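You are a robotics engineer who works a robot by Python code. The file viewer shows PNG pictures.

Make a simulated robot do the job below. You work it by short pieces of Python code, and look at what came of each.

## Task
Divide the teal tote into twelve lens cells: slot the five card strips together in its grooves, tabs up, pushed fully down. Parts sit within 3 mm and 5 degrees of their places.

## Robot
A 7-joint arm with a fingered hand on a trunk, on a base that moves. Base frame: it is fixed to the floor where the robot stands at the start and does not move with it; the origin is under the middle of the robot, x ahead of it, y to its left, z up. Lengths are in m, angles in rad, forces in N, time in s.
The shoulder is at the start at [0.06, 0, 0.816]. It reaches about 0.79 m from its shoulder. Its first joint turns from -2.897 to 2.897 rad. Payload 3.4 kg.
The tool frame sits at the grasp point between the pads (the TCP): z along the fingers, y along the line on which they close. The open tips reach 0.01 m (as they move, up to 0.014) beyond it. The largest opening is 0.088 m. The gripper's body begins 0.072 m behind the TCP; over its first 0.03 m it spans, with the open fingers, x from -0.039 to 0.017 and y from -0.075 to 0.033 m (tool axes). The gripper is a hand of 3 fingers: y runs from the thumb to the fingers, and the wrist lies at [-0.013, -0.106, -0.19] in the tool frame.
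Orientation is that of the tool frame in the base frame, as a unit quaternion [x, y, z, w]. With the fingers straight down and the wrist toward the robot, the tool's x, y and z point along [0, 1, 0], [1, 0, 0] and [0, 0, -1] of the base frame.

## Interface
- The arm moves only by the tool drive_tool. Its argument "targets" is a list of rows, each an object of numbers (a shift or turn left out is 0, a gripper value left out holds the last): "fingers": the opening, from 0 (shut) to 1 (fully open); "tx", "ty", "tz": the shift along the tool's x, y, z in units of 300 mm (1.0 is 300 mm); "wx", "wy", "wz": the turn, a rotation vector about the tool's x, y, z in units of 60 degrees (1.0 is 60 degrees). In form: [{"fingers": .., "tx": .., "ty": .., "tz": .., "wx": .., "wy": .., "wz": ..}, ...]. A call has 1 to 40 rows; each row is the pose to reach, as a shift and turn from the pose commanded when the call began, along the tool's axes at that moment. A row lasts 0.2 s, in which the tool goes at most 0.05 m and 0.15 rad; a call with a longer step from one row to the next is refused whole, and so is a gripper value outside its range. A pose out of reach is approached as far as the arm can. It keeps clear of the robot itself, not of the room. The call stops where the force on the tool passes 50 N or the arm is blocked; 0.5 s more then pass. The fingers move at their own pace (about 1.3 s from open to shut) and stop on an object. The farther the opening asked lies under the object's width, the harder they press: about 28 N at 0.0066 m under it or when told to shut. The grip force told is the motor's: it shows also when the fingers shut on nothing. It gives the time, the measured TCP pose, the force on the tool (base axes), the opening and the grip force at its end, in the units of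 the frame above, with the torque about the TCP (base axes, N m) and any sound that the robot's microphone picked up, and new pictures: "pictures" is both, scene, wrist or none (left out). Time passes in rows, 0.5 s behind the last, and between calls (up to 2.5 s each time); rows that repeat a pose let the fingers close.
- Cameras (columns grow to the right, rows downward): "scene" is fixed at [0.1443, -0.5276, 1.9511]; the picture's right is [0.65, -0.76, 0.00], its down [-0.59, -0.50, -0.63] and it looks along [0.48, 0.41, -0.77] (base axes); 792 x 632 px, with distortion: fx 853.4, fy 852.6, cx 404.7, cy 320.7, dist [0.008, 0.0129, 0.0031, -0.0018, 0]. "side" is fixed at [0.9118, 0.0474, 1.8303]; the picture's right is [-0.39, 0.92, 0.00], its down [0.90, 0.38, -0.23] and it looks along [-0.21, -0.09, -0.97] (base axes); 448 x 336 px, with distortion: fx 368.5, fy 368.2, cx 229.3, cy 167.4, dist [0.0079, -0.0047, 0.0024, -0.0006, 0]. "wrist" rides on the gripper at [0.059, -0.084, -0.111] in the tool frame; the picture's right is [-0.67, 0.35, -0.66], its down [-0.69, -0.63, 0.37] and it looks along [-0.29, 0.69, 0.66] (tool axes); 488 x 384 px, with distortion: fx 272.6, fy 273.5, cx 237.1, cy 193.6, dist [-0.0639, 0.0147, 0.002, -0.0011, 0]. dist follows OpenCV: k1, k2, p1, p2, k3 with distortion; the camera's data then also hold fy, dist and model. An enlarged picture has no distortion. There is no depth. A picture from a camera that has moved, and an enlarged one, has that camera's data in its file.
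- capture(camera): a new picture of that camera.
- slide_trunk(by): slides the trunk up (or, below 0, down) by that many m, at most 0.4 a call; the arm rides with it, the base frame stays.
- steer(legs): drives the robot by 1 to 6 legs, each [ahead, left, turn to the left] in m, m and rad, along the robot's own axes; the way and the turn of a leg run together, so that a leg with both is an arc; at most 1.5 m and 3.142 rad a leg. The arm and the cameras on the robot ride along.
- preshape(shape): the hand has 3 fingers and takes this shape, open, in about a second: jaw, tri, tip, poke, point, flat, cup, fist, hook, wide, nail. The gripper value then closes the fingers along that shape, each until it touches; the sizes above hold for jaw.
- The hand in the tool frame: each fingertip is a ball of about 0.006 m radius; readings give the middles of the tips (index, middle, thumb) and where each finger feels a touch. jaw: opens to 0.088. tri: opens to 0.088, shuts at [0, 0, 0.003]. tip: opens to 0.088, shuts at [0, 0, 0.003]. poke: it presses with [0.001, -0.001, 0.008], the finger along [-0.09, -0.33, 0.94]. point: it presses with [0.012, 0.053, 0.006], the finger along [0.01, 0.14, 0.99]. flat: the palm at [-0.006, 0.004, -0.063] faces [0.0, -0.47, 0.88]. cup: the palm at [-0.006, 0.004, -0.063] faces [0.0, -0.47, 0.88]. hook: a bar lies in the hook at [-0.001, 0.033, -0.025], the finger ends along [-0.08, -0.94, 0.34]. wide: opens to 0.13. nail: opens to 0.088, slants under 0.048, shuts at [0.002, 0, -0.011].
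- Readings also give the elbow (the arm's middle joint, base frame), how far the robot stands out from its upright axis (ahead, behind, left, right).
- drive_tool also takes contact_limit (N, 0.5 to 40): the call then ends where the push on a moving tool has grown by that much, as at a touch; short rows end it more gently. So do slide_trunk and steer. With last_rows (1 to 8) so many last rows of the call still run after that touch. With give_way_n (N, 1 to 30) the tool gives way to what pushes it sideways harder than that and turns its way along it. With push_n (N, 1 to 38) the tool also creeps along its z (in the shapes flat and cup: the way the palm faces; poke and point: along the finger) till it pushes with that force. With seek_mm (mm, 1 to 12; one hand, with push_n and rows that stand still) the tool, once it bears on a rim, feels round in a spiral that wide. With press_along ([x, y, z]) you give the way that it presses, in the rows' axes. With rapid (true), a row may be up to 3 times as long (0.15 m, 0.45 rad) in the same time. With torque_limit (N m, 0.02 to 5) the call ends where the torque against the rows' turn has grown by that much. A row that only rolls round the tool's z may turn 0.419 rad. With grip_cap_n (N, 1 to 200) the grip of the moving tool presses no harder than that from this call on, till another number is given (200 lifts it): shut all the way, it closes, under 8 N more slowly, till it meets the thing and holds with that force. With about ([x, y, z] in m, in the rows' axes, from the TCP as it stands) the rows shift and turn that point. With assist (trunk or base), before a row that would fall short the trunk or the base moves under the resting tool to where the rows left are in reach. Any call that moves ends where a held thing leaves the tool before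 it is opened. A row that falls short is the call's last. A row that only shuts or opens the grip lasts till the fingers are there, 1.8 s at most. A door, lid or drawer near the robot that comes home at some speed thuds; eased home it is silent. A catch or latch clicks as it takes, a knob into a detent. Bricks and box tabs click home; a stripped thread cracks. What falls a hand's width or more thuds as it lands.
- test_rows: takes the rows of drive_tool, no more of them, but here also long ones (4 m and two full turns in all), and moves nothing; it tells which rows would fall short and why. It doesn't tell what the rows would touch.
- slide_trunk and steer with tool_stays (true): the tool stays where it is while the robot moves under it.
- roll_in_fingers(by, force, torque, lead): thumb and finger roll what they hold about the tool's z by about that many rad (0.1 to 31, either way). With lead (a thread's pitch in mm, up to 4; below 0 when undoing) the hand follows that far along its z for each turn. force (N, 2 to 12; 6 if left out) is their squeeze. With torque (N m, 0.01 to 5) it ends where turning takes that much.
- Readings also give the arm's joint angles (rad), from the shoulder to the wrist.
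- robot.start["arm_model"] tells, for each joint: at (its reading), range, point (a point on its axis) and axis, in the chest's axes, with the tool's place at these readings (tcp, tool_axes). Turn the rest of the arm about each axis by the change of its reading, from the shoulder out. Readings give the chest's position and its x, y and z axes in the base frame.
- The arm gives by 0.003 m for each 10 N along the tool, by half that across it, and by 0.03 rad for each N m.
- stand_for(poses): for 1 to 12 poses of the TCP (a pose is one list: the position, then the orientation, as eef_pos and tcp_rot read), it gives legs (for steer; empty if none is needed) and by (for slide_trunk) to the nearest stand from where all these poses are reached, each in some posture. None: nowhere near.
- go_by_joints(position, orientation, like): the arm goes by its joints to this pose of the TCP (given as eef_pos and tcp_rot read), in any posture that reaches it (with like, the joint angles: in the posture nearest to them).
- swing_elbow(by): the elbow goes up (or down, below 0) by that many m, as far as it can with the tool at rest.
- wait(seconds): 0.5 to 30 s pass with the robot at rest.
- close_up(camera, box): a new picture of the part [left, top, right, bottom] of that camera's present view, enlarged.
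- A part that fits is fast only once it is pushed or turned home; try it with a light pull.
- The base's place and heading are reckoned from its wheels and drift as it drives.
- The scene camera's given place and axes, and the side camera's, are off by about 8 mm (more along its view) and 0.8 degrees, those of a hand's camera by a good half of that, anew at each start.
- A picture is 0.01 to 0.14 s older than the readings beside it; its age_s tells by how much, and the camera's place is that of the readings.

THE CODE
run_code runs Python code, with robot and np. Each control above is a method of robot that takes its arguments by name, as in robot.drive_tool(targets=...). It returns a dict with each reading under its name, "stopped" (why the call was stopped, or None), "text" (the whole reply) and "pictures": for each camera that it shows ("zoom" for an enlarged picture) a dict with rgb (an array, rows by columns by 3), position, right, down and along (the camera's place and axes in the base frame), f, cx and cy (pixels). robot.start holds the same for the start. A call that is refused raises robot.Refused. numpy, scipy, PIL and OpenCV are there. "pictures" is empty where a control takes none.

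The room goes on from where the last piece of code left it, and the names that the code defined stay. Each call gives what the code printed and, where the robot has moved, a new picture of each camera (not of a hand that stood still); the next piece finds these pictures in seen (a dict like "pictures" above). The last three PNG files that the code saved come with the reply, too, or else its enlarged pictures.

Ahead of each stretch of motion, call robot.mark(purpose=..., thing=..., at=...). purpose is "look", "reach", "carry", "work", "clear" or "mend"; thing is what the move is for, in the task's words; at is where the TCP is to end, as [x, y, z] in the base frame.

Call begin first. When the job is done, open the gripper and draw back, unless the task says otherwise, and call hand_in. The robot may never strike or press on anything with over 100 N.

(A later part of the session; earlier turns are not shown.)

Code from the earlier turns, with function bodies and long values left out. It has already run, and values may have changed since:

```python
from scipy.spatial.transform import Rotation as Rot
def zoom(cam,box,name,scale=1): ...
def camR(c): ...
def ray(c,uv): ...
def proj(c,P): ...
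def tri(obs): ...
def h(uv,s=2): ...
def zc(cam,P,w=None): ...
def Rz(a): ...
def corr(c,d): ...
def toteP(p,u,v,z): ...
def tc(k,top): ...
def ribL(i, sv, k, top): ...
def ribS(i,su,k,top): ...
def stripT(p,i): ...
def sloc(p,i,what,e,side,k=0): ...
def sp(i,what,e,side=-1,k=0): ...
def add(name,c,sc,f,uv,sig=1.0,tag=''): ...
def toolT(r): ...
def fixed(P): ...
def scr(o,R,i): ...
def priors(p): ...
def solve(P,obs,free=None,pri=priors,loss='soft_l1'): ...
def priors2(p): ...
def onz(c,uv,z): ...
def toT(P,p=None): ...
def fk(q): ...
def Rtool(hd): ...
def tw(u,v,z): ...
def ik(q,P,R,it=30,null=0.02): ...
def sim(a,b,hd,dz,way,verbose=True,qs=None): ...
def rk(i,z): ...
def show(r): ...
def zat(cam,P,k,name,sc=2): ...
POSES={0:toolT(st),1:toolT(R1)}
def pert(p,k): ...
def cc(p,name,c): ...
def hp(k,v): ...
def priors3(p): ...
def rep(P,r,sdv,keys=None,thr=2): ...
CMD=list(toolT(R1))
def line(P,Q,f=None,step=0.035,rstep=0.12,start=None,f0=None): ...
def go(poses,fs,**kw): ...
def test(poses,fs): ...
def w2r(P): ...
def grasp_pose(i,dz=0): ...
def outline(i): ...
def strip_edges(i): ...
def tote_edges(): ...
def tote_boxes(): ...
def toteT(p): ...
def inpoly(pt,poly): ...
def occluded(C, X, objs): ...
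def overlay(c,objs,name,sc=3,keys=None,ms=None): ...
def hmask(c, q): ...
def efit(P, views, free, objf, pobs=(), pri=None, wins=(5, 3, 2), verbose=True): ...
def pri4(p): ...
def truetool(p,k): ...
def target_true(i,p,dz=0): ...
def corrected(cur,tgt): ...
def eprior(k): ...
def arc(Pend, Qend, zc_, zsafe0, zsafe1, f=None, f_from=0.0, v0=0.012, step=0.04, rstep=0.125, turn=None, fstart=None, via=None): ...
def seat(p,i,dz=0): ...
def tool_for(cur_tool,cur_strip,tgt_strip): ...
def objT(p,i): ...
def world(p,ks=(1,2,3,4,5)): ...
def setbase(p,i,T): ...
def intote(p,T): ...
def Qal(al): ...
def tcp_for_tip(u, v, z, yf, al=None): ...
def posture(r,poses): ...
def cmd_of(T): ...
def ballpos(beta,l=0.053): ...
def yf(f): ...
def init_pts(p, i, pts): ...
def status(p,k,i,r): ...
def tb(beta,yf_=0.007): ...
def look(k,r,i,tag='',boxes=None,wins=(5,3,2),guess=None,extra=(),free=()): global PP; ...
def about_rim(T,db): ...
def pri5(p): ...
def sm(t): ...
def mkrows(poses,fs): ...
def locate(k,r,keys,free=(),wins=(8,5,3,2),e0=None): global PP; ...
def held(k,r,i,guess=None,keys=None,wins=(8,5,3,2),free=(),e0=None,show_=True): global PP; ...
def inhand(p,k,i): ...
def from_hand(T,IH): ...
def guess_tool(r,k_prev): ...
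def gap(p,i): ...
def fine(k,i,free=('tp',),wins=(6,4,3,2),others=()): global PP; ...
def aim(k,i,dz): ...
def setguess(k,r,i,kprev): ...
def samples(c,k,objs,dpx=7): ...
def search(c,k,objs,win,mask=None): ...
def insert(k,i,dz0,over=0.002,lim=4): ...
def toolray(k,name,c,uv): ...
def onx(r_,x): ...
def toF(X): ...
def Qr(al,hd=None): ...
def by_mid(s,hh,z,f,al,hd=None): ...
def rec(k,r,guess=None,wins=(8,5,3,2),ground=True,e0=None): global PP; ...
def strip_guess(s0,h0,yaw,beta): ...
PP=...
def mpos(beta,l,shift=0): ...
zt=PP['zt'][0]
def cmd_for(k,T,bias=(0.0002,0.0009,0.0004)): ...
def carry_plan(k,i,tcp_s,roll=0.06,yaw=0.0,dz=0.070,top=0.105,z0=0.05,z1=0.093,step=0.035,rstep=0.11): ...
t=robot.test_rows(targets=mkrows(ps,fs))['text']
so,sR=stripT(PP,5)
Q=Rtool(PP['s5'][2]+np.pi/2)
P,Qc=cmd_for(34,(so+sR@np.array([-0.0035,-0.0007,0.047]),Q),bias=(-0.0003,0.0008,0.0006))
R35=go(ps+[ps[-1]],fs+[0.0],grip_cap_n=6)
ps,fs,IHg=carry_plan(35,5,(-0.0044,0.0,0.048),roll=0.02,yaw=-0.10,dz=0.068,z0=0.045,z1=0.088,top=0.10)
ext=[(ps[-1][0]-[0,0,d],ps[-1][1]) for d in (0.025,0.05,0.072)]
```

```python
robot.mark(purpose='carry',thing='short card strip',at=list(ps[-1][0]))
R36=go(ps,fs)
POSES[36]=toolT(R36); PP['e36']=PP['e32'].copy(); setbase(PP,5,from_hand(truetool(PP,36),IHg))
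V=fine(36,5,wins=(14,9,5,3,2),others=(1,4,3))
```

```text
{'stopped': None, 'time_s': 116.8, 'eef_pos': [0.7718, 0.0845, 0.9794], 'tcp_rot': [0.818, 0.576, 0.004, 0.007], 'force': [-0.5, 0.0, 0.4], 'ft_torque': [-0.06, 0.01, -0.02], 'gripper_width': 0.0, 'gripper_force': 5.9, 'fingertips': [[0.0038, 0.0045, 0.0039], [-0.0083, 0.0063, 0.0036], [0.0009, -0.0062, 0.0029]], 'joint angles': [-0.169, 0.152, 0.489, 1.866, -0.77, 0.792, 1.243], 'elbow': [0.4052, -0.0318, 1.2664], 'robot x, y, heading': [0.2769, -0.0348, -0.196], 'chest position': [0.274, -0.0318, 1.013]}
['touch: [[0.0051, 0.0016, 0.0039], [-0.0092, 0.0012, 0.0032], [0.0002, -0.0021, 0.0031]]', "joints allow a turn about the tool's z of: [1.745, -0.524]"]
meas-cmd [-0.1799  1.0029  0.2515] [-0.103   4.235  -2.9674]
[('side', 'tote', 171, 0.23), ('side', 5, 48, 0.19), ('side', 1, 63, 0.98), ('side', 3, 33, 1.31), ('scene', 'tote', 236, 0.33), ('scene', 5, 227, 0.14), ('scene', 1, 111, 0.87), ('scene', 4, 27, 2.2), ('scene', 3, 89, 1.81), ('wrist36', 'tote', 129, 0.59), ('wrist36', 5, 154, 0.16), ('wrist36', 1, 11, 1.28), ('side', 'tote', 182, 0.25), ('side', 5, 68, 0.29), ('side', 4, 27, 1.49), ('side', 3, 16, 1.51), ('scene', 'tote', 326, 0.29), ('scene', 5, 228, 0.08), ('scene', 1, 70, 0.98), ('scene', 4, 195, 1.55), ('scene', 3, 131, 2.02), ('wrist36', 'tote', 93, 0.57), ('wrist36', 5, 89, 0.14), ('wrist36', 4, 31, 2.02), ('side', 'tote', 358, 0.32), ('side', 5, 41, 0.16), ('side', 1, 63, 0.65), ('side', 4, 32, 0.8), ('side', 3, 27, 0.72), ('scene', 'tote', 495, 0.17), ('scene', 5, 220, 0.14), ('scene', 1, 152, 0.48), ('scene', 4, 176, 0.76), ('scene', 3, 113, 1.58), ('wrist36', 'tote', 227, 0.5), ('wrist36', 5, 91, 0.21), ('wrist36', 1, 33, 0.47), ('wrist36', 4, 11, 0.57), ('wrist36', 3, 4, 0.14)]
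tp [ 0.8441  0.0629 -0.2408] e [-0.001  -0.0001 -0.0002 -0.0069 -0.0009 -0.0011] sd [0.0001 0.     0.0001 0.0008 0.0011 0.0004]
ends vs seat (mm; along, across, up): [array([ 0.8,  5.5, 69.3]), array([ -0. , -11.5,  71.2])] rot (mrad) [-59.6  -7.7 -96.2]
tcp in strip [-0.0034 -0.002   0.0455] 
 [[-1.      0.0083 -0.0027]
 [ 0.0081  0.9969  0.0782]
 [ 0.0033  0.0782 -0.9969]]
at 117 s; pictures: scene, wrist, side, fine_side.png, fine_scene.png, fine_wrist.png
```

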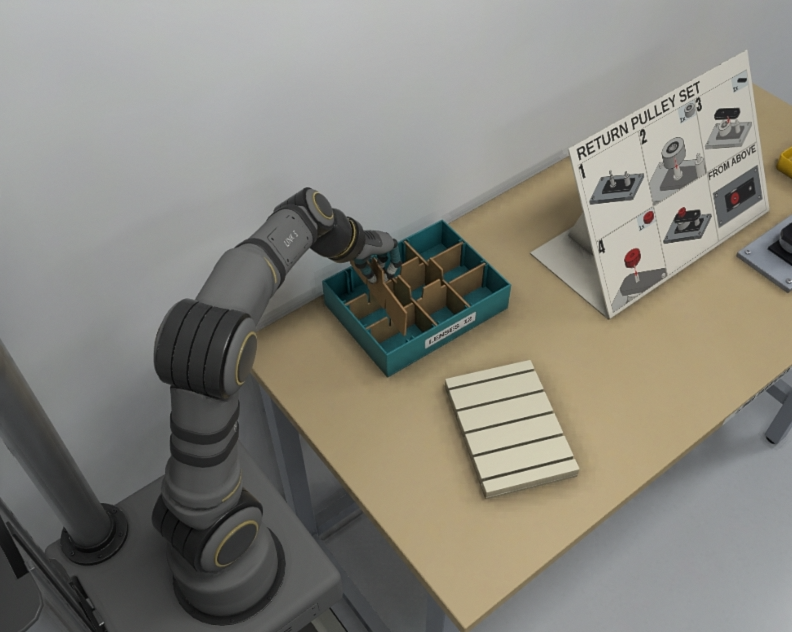

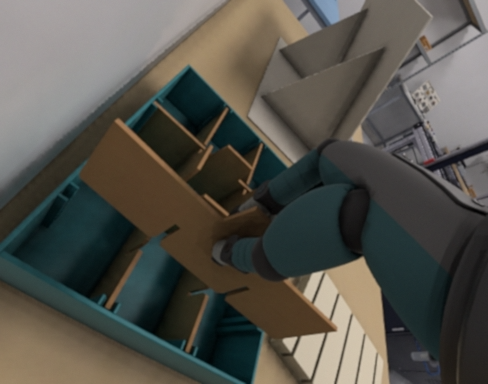

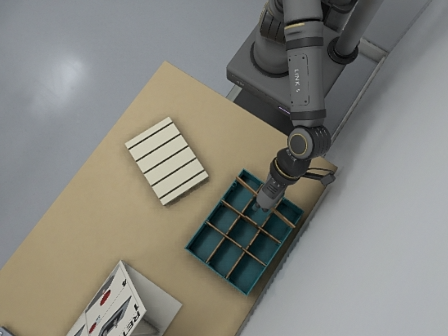

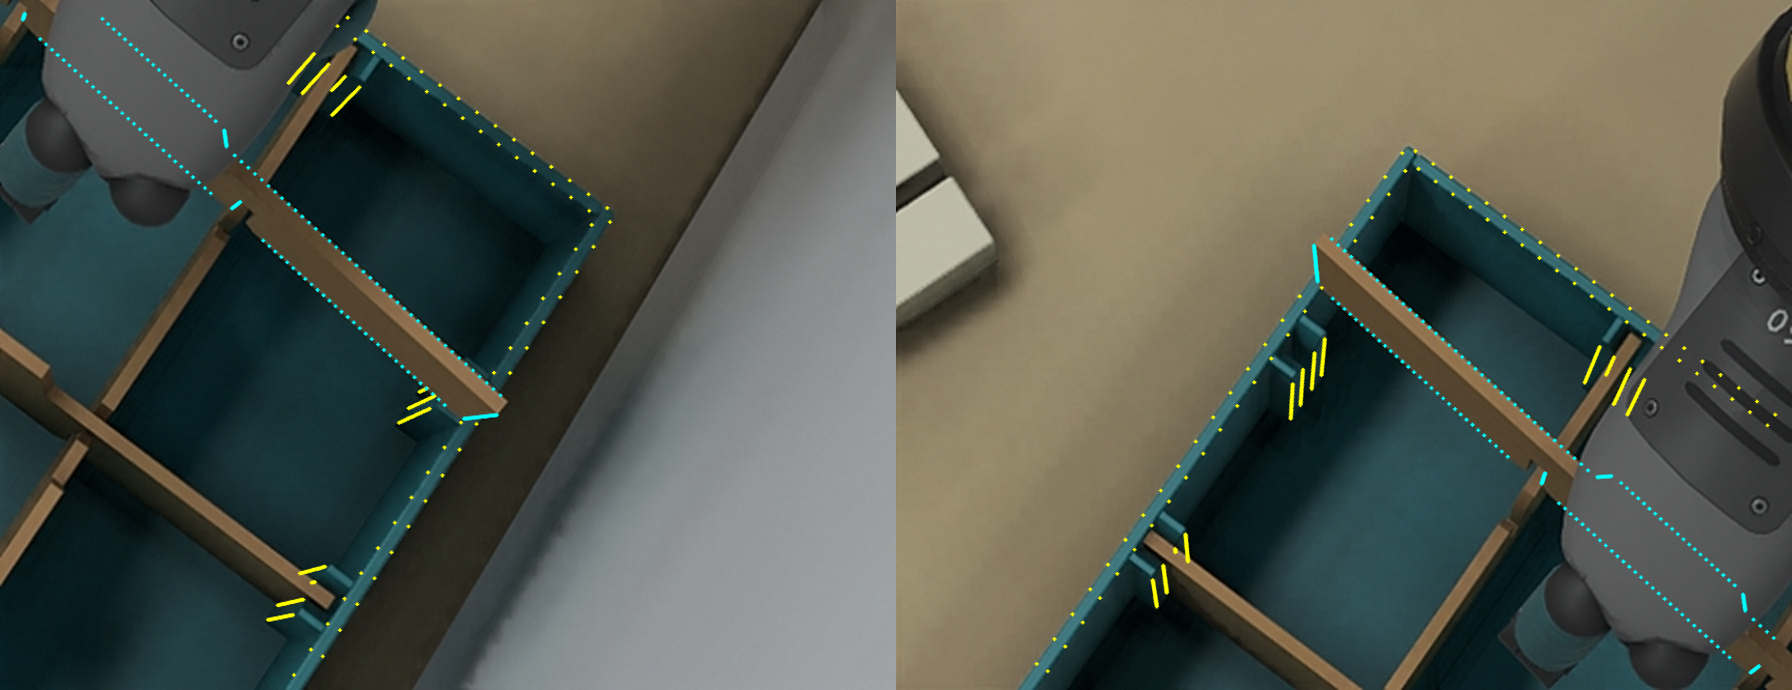

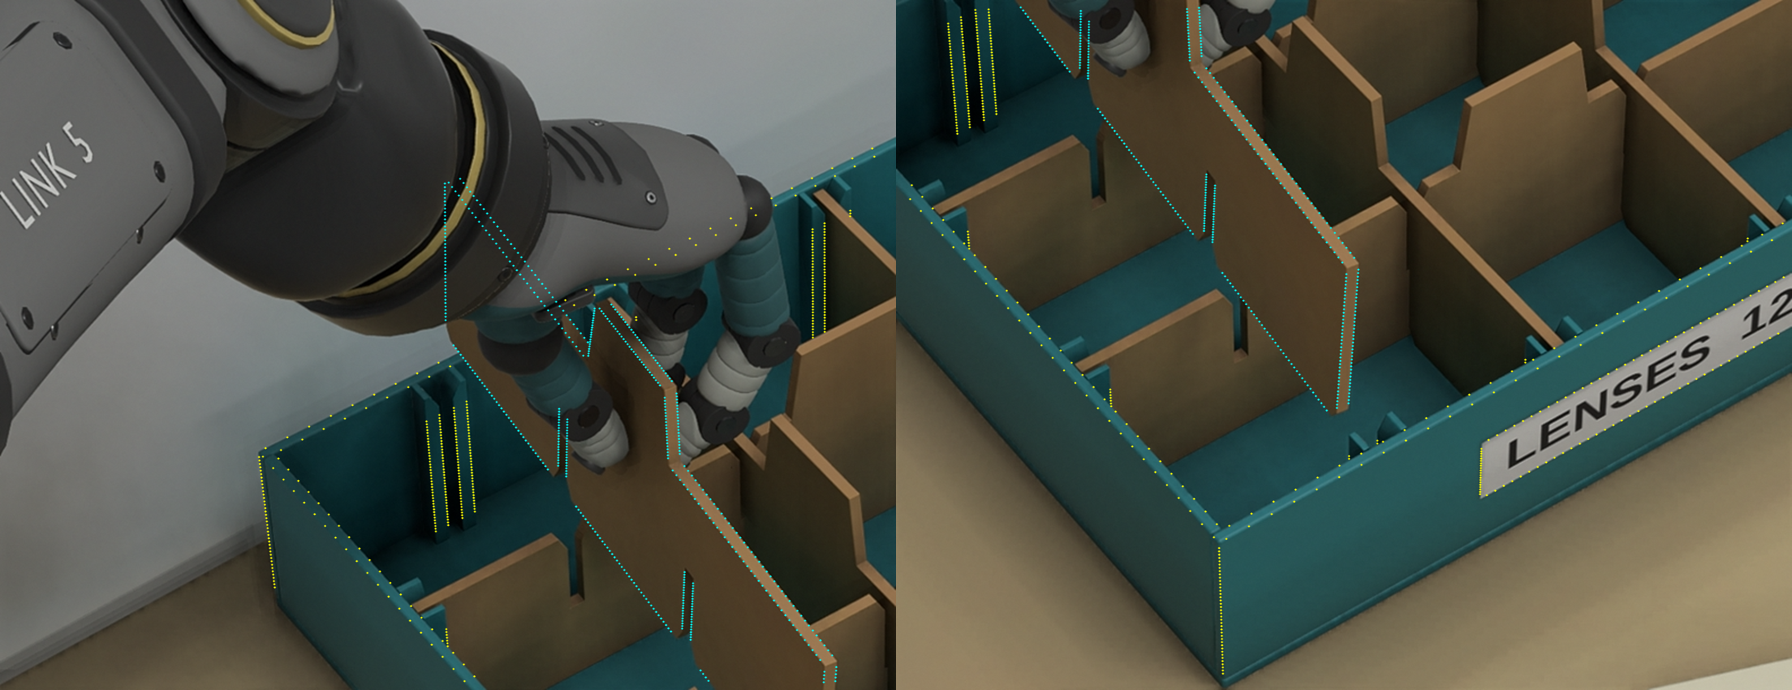

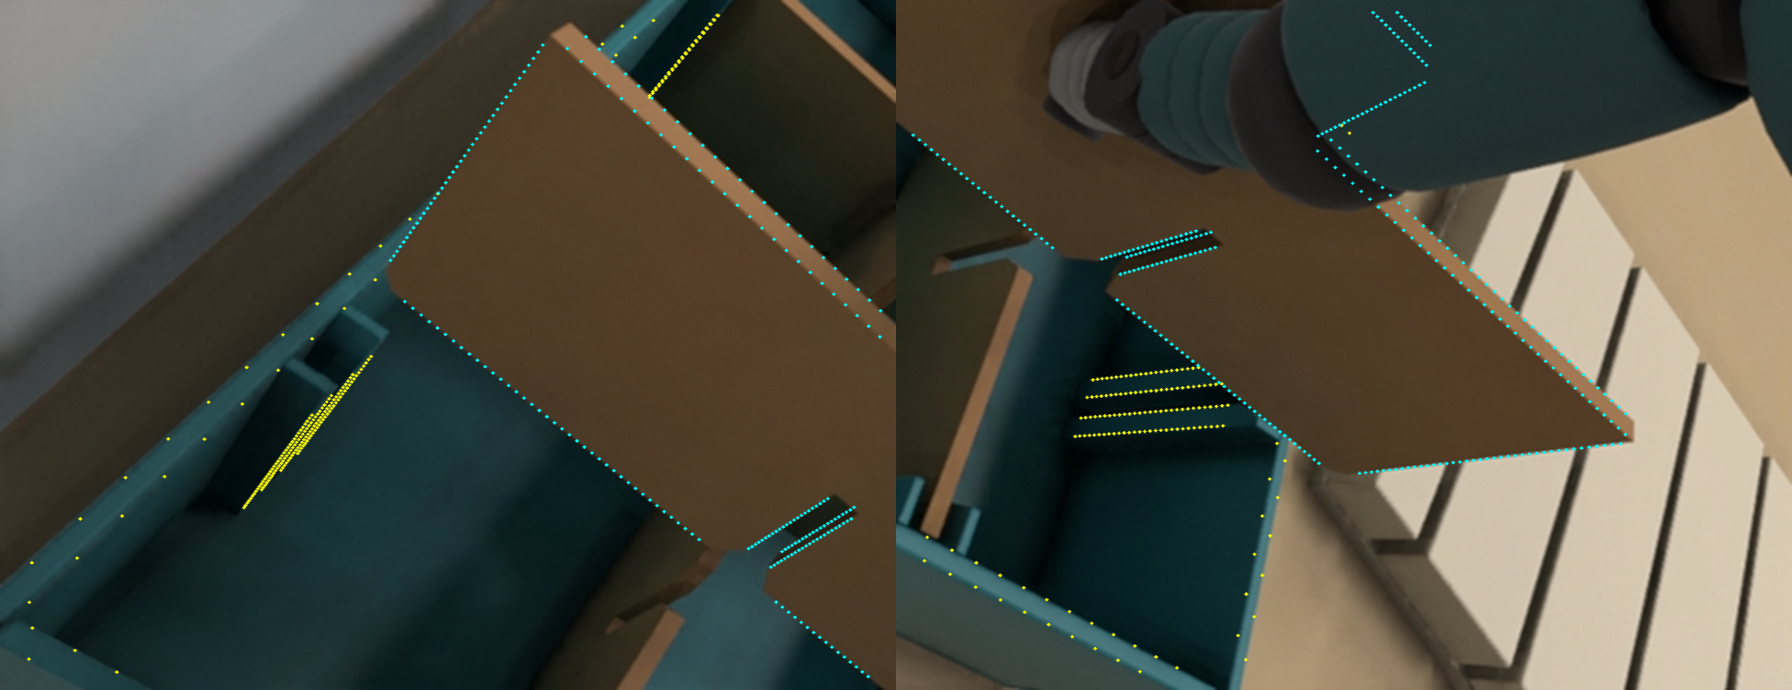

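```python
P,Q=aim(36,5,0.059)
ps,fs=line(P,Q,0.0,step=0.005,rstep=0.035)
robot.mark(purpose='carry',thing='short card strip',at=list(P))
print(len(ps))
R37=go(ps,fs)
setguess(37,R37,5,36)
V=fine(37,5,wins=(8,5,3,2),others=(1,4,3),free=('tp','f1','f4','f3'))
for j in (1,4,3): gap(PP,j)
```

```text
5
{'stopped': None, 'time_s': 118.2, 'eef_pos': [0.7731, 0.0842, 0.9687], 'tcp_rot': [0.79, 0.612, 0.027, 0.025], 'force': [-0.4, 0.3, 0.3], 'ft_torque': [-0.03, 0.0, 0.01], 'gripper_width': 0.0, 'gripper_force': 5.9, 'fingertips': [[0.0038, 0.0045, 0.0039], [-0.0098, 0.0056, 0.003], [-0.0012, -0.0059, 0.0027]], 'joint angles': [-0.162, 0.113, 0.475, 1.967, -0.85, 0.646, 1.269], 'elbow': [0.3915, -0.0285, 1.2671], 'robot x, y, heading': [0.2769, -0.0348, -0.196], 'chest position': [0.274, -0.0318, 1.013]}
['touch: [[0.0039, 0.0009, 0.0039], [-0.0102, 0.0018, 0.0021], [-0.0009, -0.0015, 0.0027]]', "joints allow a turn about the tool's z of: [1.92, -0.349]"]
meas-cmd [1.1743 0.6769 0.7968] [ 2.8632  6.0013 -7.7707]
[('side', 'tote', 191, 0.33), ('side', 5, 37, 0.05), ('side', 1, 58, 0.13), ('side', 4, 2, 0.44), ('side', 3, 36, 0.06), ('scene', 'tote', 226, 0.35), ('scene', 5, 195, 0.14), ('scene', 1, 95, 0.14), ('scene', 4, 31, 0.12), ('scene', 3, 89, 0.11), ('wrist37', 'tote', 150, 0.35), ('wrist37', 5, 136, 0.23), ('wrist37', 1, 4, 0.11), ('side', 'tote', 159, 0.3), ('side', 5, 68, 0.24), ('side', 1, 3, 0.5), ('side', 4, 47, 0.36), ('side', 3, 21, 0.06), ('scene', 'tote', 314, 0.32), ('scene', 5, 219, 0.09), ('scene', 1, 42, 0.07), ('scene', 4, 179, 0.12), ('scene', 3, 119, 0.08), ('wrist37', 'tote', 90, 0.74), ('wrist37', 5, 87, 0.1), ('wrist37', 4, 33, 0.17), ('side', 'tote', 367, 0.31), ('side', 5, 39, 0.14), ('side', 1, 61, 0.33), ('side', 4, 38, 0.35), ('side', 3, 28, 0.12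), ('scene', 'tote', 483, 0.16), ('scene', 5, 188, 0.14), ('scene', 1, 134, 0.24), ('scene', 4, 170, 0.24), ('scene', 3, 101, 0.16), ('wrist37', 'tote', 223, 0.49), ('wrist37', 5, 93, 0.22), ('wrist37', 1, 32, 0.23), ('wrist37', 4, 8, 0.21), ('wrist37', 3, 4, 0.76)]
tp [ 0.844   0.0629 -0.2407] e [-0.0008  0.0011 -0.0001 -0.0031 -0.001   0.0003] sd [0.0001 0.     0.0001 0.0009 0.0011 0.0005]
ends vs seat (mm; along, across, up): [array([ 2.5, -1.9, 56.3]), array([ 2.3,  1.5, 63.3])] rot (mrad) [ -3.8 -39.3  19.1]
tcp in strip [-0.0053 -0.0005  0.0456] 
 [[-0.9984  0.0339 -0.0462]
 [ 0.0301  0.9964  0.0788]
 [ 0.0487  0.0773 -0.9958]]
ends vs seat (mm; along, across, up): [array([-0.1, -0.3, -0.1]), array([-0.1,  0.4, -0.2])] rot (mrad) [-1.9  0.3  3. ]
ends vs seat (mm; along, across, up): [array([-0.1, -1.1,  0.1]), array([-0.1, -0.2, -0.4])] rot (mrad) [-8.8  1.9  4. ]
ends vs seat (mm; along, across, up): [array([ 0.8, -0.2, -0.2]), array([ 0.8, -0.4,  0.1])] rot (mrad) [-3.2 -1.5 -1.3]
at 118 s; pictures: scene, wrist, side, fine_side.png, fine_scene.png, fine_wrist.png
```

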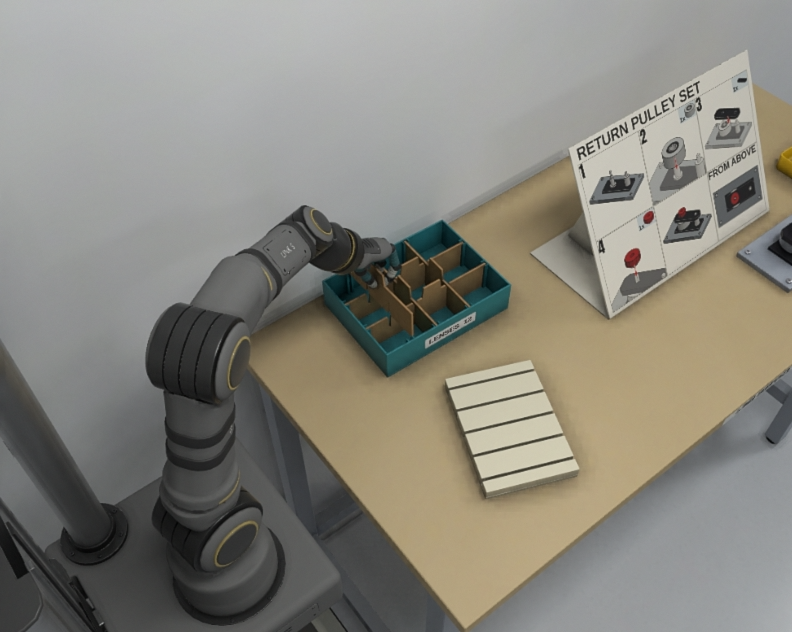

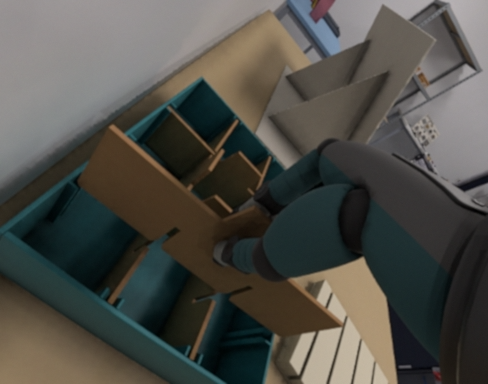

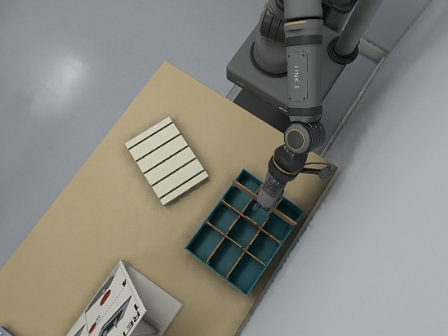

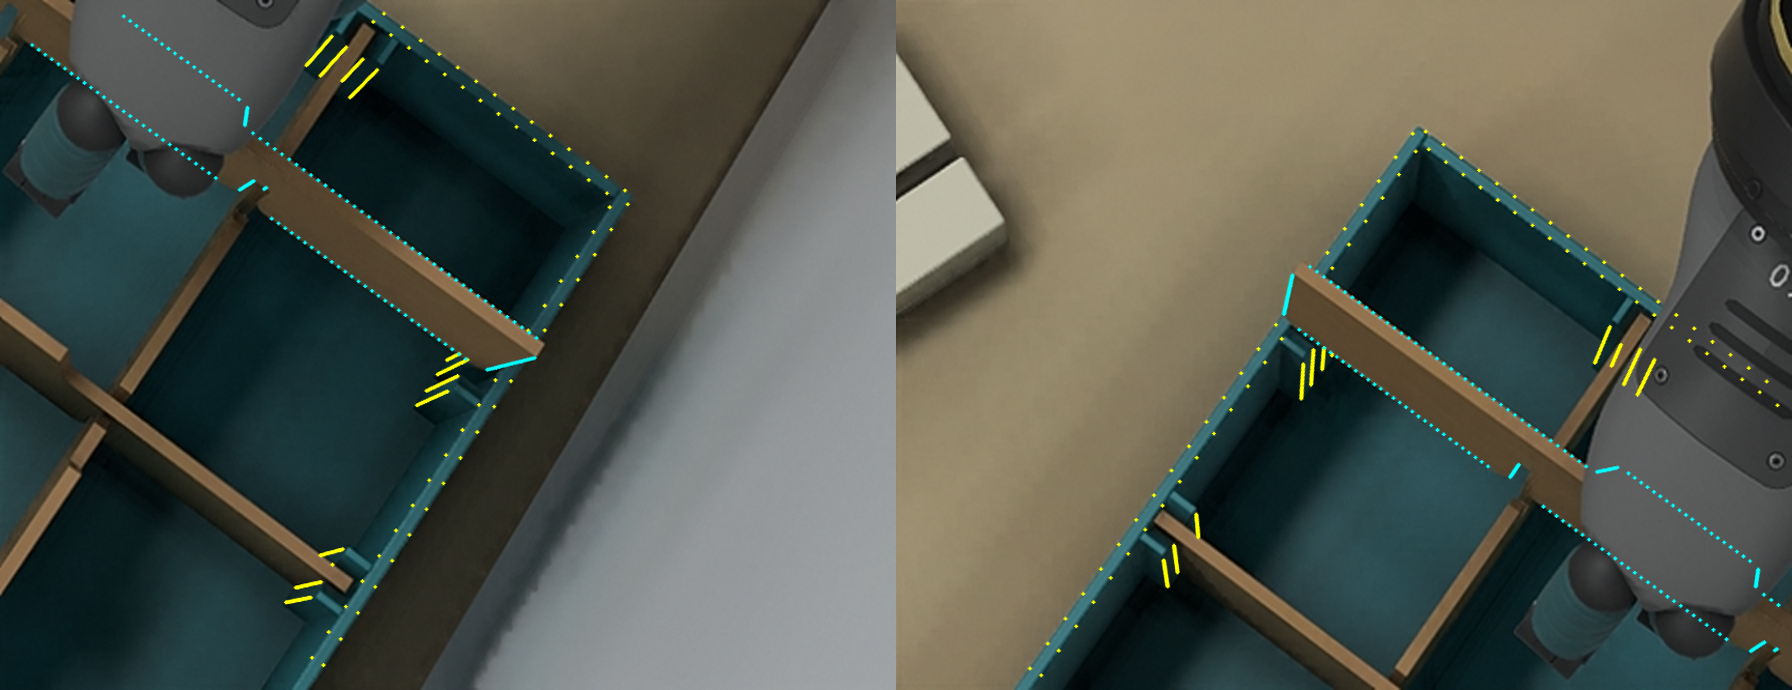

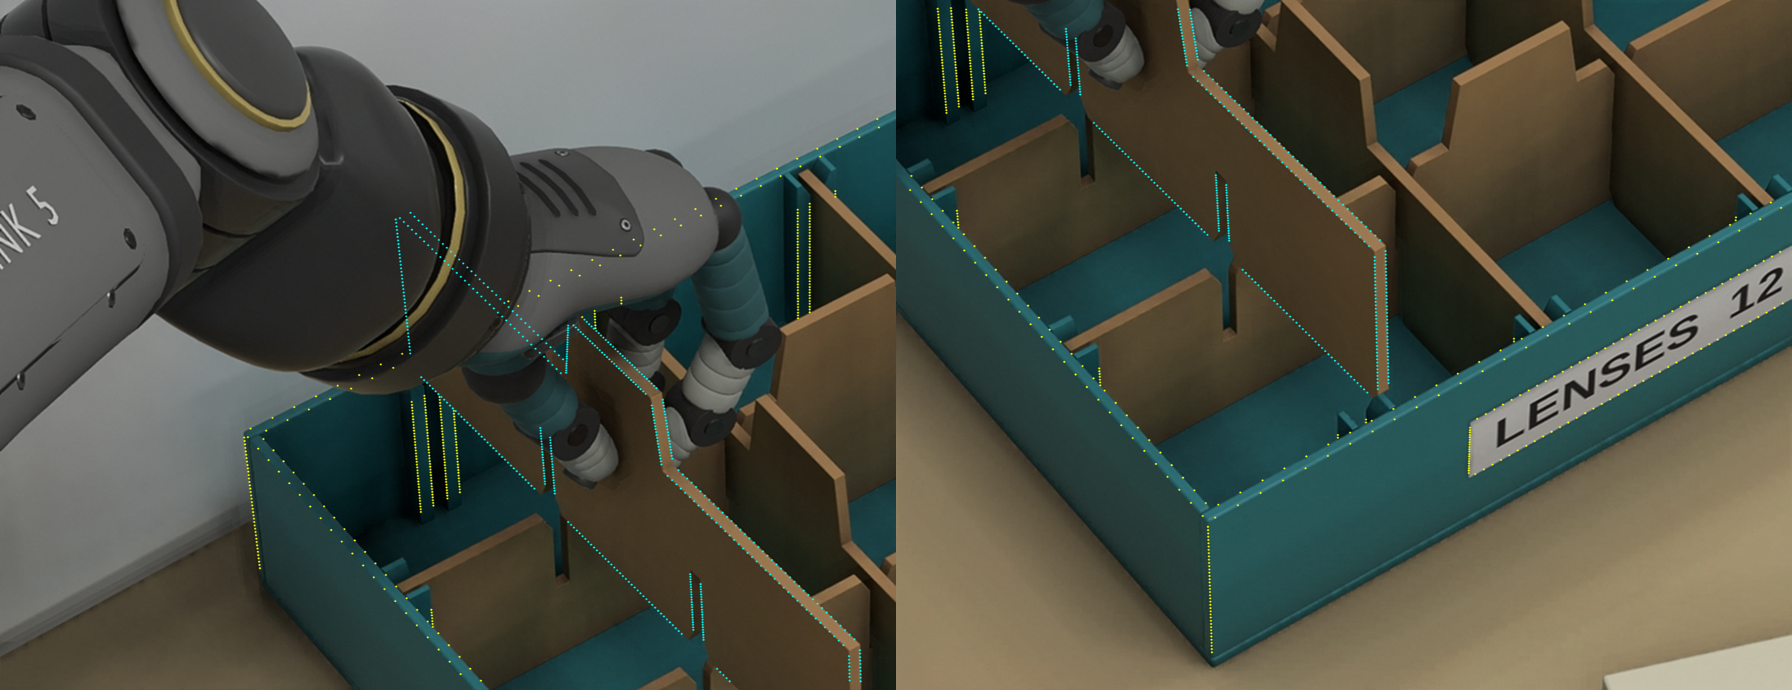

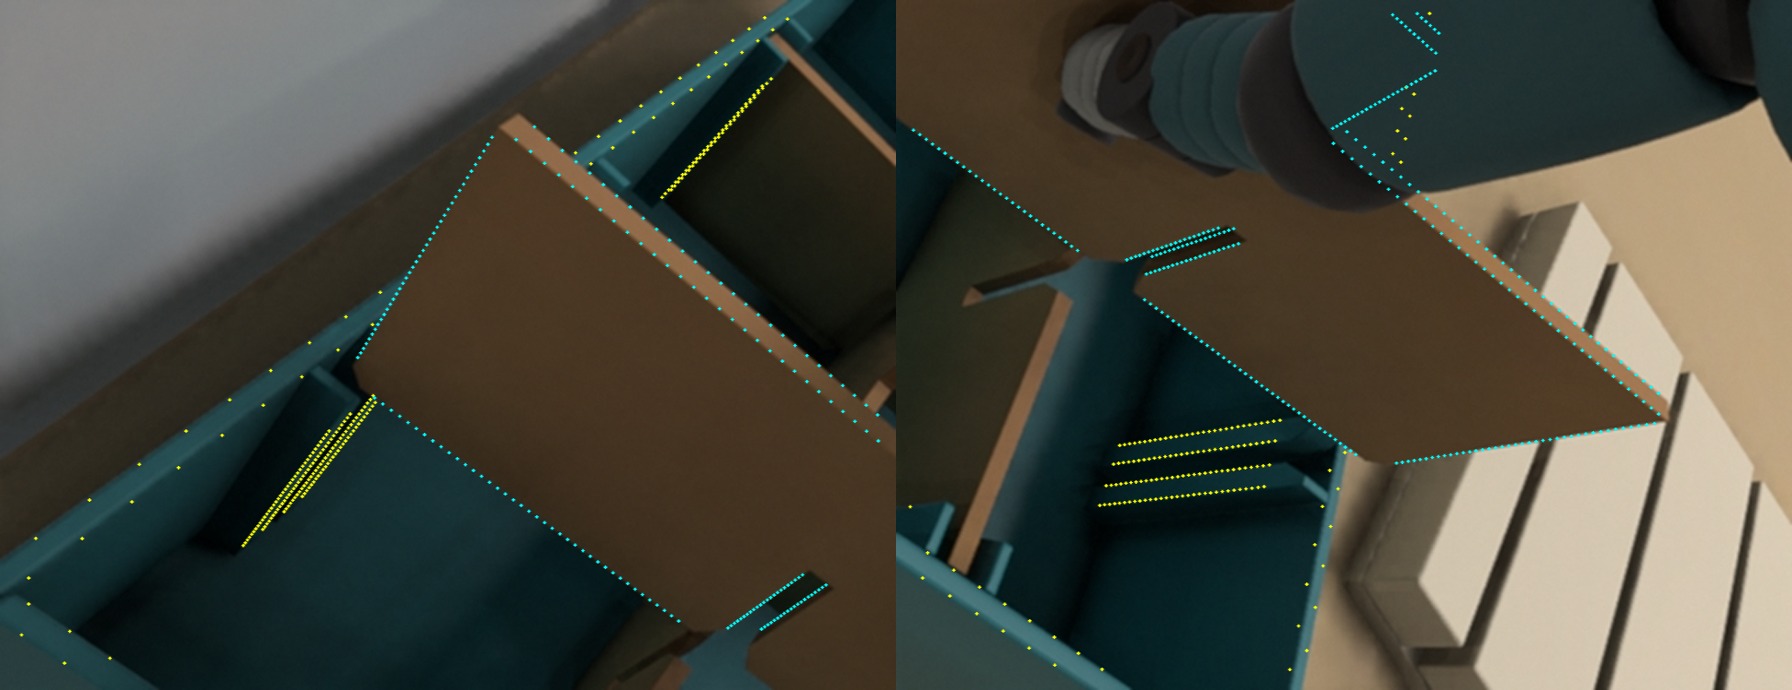

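```python
zs=[0.0595,0.058,0.0555]+list(np.arange(0.052,-0.002,-0.004))+[-0.002]
ps=[aim(37,5,z) for z in zs]
robot.mark(purpose='work',thing='short card strip',at=list(aim(37,5,0)[0]))
R38=go(ps,[0.0]*len(ps),contact_limit=4)
setguess(38,R38,5,37); gap(PP,5)
```

```text
{'stopped': None, 'time_s': 122.2, 'eef_pos': [0.774, 0.0845, 0.9091], 'tcp_rot': [0.795, 0.604, 0.044, 0.016], 'force': [0.4, 0.9, 2.8], 'ft_torque': [-0.01, 0.0, -0.03], 'gripper_width': 0.0, 'gripper_force': 6.0, 'fingertips': [[0.005, 0.0058, 0.0036], [-0.0095, 0.0063, 0.0022], [-0.0012, -0.0059, 0.0027]], 'joint angles': [-0.225, 0.215, 0.408, 2.066, -1.15, 0.527, 1.623], 'elbow': [0.4217, -0.0271, 1.261], 'robot x, y, heading': [0.2769, -0.0348, -0.196], 'chest position': [0.2739, -0.0318, 1.013]}
['touch: [[0.0037, 0.0008, 0.0033], [-0.0085, 0.0016, 0.0035], [-0.0018, -0.0023, 0.003]]', "joints allow a turn about the tool's z of: [2.443, -0.349]"]
meas-cmd [1.7878 0.4347 2.7453] [ 1.4908  3.3437 -5.8615]
ends vs seat (mm; along, across, up): [array([ 0.1,  0.7, -0.1]), array([0.1, 1. , 0. ])] rot (mrad) [ 3.2 -0.8  1.7]
at 122 s; pictures: scene, wrist, side
```

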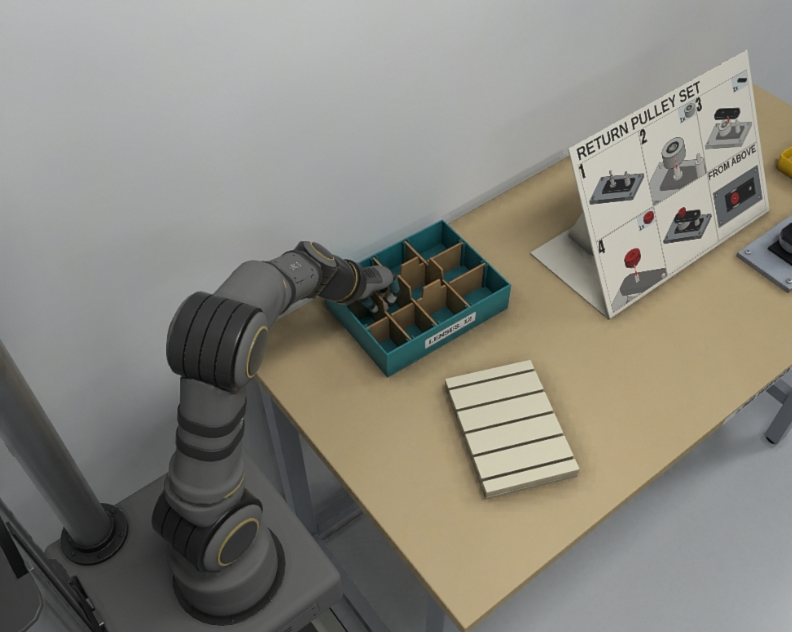

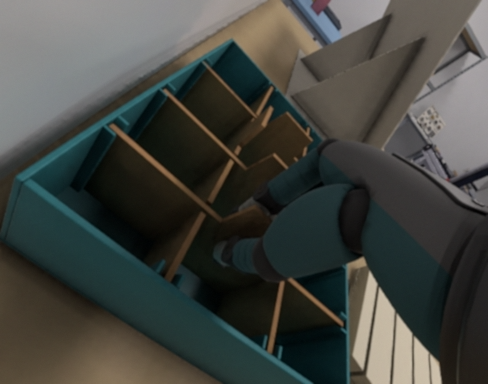

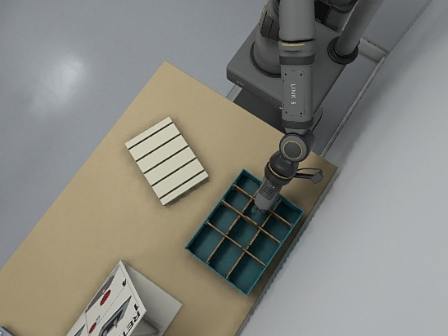

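```python
setbase(PP,5,seat(PP,5,0))
V=fine(38,5,wins=(6,4,3,2),others=(1,4,3),free=())
```

```text
[('side', 'tote', 172, 0.37), ('side', 5, 25, 0.04), ('side', 1, 69, 0.18), ('side', 4, 9, 0.84), ('side', 3, 39, 0.16), ('scene', 'tote', 144, 0.2), ('scene', 5, 100, 0.09), ('scene', 1, 57, 0.35), ('scene', 4, 105, 0.38), ('scene', 3, 90, 0.2), ('wrist38', 'tote', 144, 0.27), ('wrist38', 5, 54, 0.32), ('wrist38', 1, 27, 0.22), ('wrist38', 3, 8, 0.83), ('side', 'tote', 155, 0.35), ('side', 5, 25, 0.04), ('side', 1, 10, 0.29), ('side', 4, 42, 0.53), ('side', 3, 33, 0.23), ('scene', 'tote', 231, 0.15), ('scene', 5, 76, 0.13), ('scene', 4, 106, 0.18), ('scene', 3, 61, 0.32), ('wrist38', 'tote', 50, 0.39), ('wrist38', 5, 37, 0.39), ('wrist38', 1, 6, 0.5), ('wrist38', 4, 26, 0.15), ('side', 'tote', 377, 0.34), ('side', 5, 11, 0.12), ('side', 1, 53, 0.33), ('side', 4, 34, 0.37), ('side', 3, 26, 0.12), ('scene', 'tote', 445, 0.13), ('scene', 5, 80, 0.12), ('scene', 1, 104, 0.26), ('scene', 4, 204, 0.19), ('scene', 3, 101, 0.13), ('wrist38', 'tote', 245, 0.41), ('wrist38', 5, 40, 0.41), ('wrist38', 1, 47, 0.08), ('wrist38', 4, 9, 0.07), ('wrist38', 3, 29, 0.42)]
tp [ 0.844   0.0629 -0.2407] e [-0.0006  0.001   0.0004 -0.0028  0.0014 -0.0006] sd [0.0002 0.0002 0.0001 0.0039 0.0016 0.0008]
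ends vs seat (mm; along, across, up): [array([-0.2, -0.4, -0.2]), array([-0.2,  0.1, -0.3])] rot (mrad) [-1.3  0.4  3. ]
tcp in strip [-0.005   0.0005  0.0462] 
 [[-0.9984  0.0359 -0.0445]
 [ 0.0322  0.9962  0.081 ]
 [ 0.0473  0.0794 -0.9957]]
at 122 s; pictures: fine_side.png, fine_scene.png, fine_wrist.png
```

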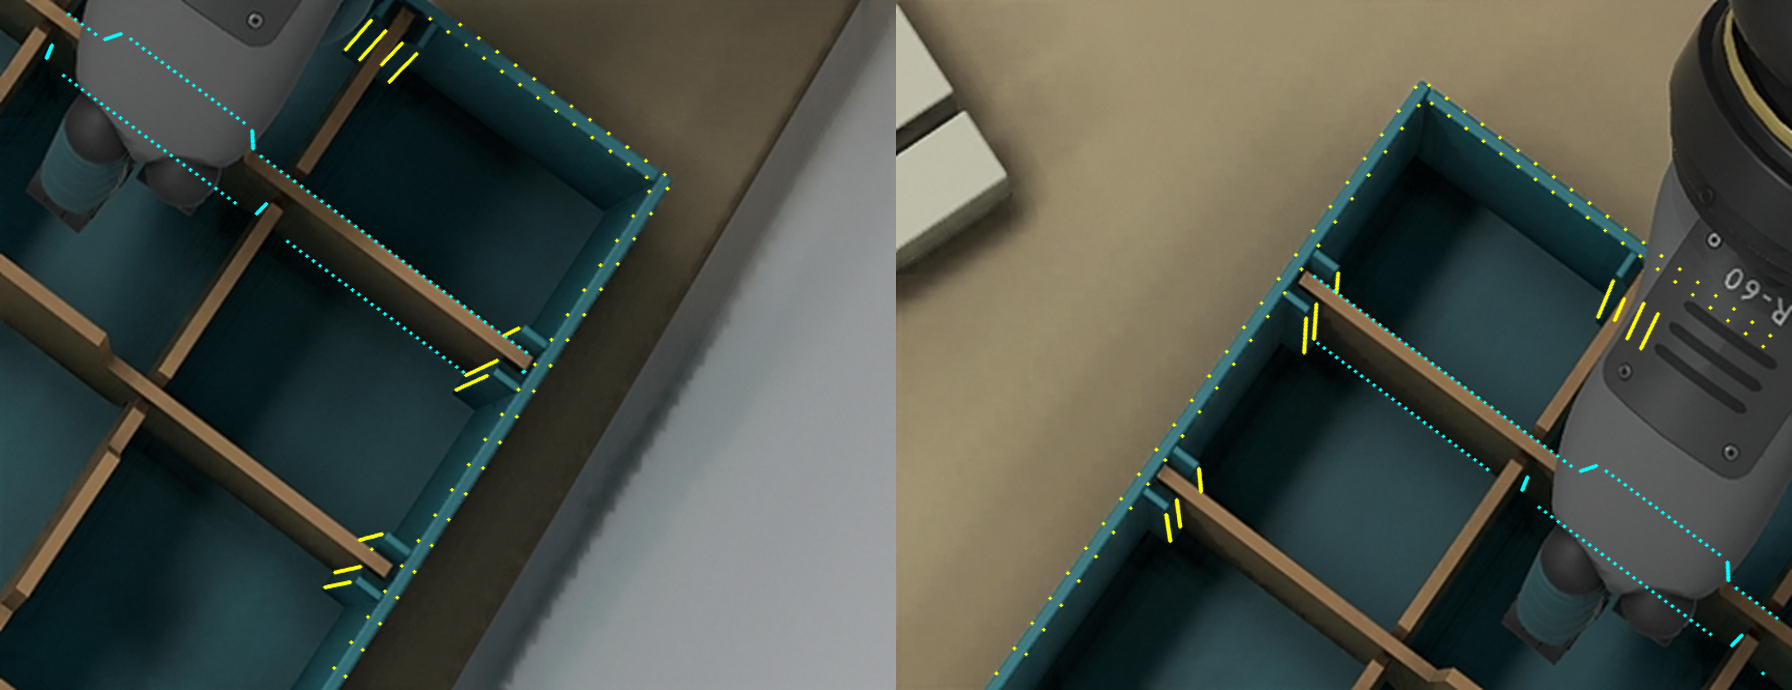

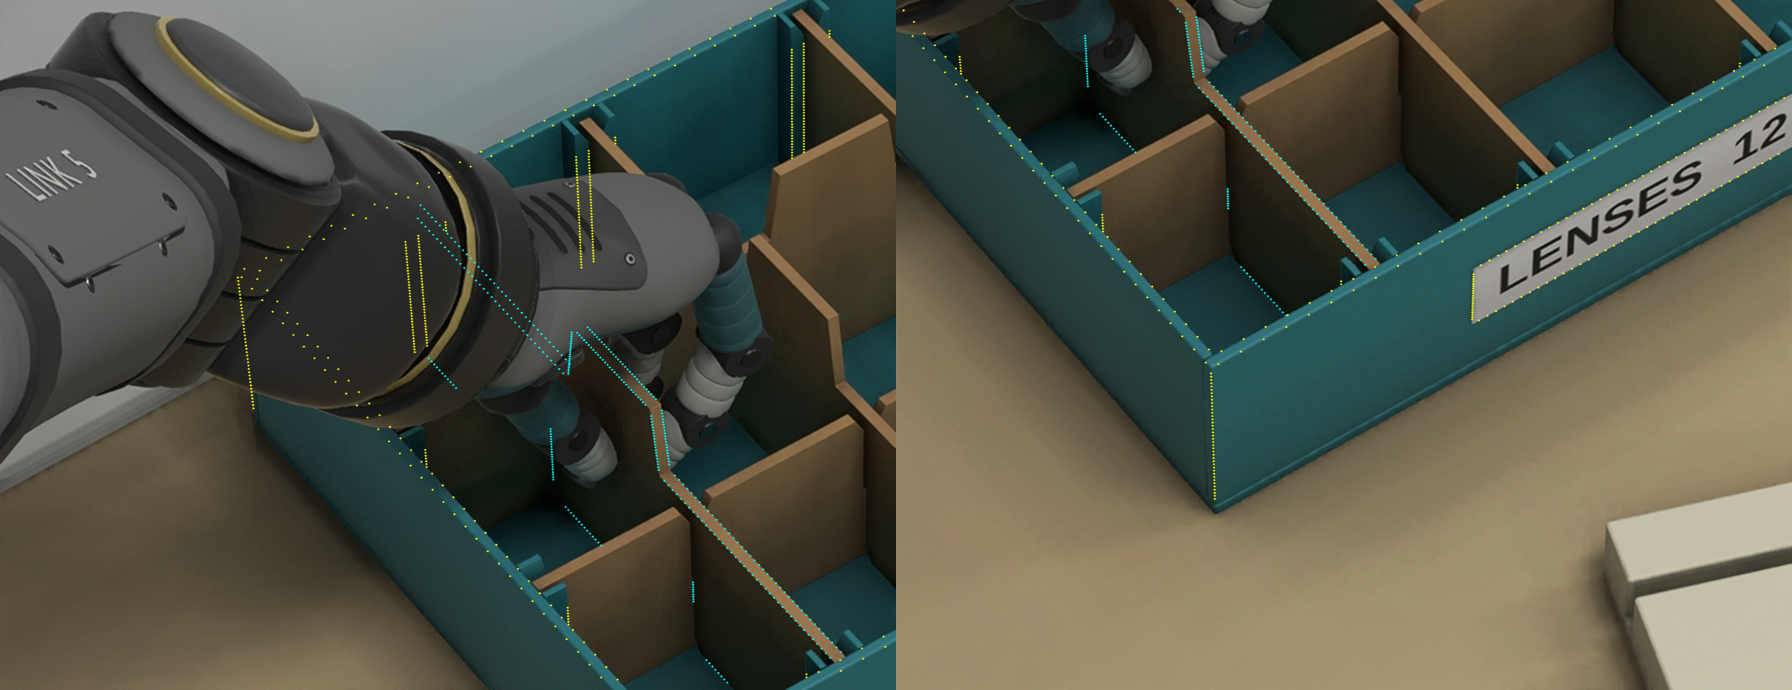

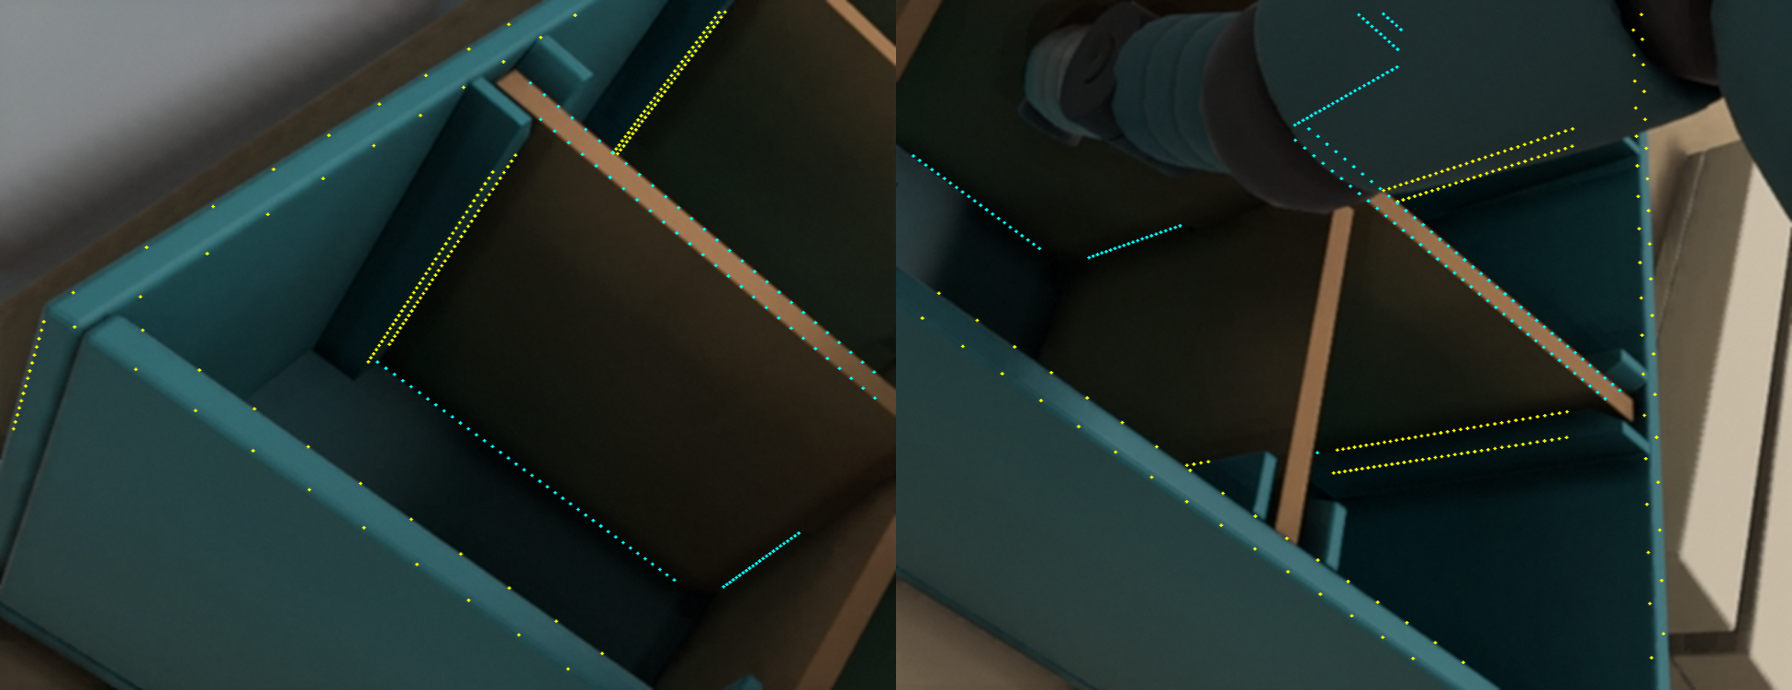

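```python
o,Rt=toteT(PP)
P0=CMD[0]+[0,0,0.046]
rel=[(CMD[0]+[0,0,0.0025],CMD[1])]*2+line(P0,CMD[1],step=0.016)[0]
Pf=o+Rt@np.array([-0.06,-0.21,0.19]); Qf=Rtool(-0.24+0.75)
save=list(CMD); CMD[:]=[P0,CMD[1]]
a,af=arc(Pf,Qf,zt+0.19,zt+0.115,zt+0.19,f=1.0,fstart=0.16,v0=0.016,step=0.04)
CMD[:]=save
ps=rel+a; fs=[0.16]*len(rel)+af
for (p,q),f in zip(ps,fs): print(np.round(toT(p,PP),3),round(f,2))
t=robot.test_rows(targets=mkrows(ps,fs))['text']; print(t)
if t.startswith('every row'):
    robot.mark(purpose='clear',thing='short card strip',at=list(Pf))
    R39=go(ps,fs)
```

```text
[-0.075  0.003  0.048] 0.16
[-0.075  0.003  0.048] 0.16
[-0.075  0.003  0.055] 0.16
[-0.075  0.003  0.069] 0.16
[-0.075  0.003  0.082] 0.16
[-0.075  0.003  0.092] 0.16
[-0.075  0.003  0.111] 0.16
[-0.074 -0.004  0.14 ] 0.19
[-0.072 -0.03   0.168] 0.29
[-0.07  -0.063  0.184] 0.42
[-0.068 -0.096  0.19 ] 0.55
[-0.066 -0.129  0.19 ] 0.68
[-0.063 -0.162  0.19 ] 0.81
[-0.061 -0.191  0.19 ] 0.92
[-0.06 -0.21  0.19] 1.0
every row is in reach
fingertips at the last pose, as now bent (base frame): [[0.738, -0.119, 1.048], [0.745, -0.131, 1.049], [0.731, -0.13, 1.049]]
{'stopped': None, 'time_s': 125.8, 'eef_pos': [0.7328, -0.1253, 1.0522], 'tcp_rot': [0.509, 0.861, 0.001, -0.003], 'force': [0.3, -0.2, 0.3], 'ft_torque': [-0.03, 0.02, 0.02], 'gripper_width': 0.0866, 'gripper_force': 0.0, 'fingertips': [[0.0052, 0.048, 0.0022], [-0.0105, 0.0487, 0.0031], [0.0004, -0.0508, 0.0006]], 'joint angles': [0.045, 0.007, -0.194, 1.775, 0.604, 1.035, -1.164], 'elbow': [0.3666, -0.0601, 1.2752], 'robot x, y, heading': [0.2769, -0.0348, -0.196], 'chest position': [0.2739, -0.0321, 1.013]}
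["joints allow a turn about the tool's z of: [2.793, -1.396]"]
meas-cmd [-2.8811  1.4862  1.7515] [ 4.7595  4.163  -7.0113]
at 126 s; pictures: scene, wrist, side
```

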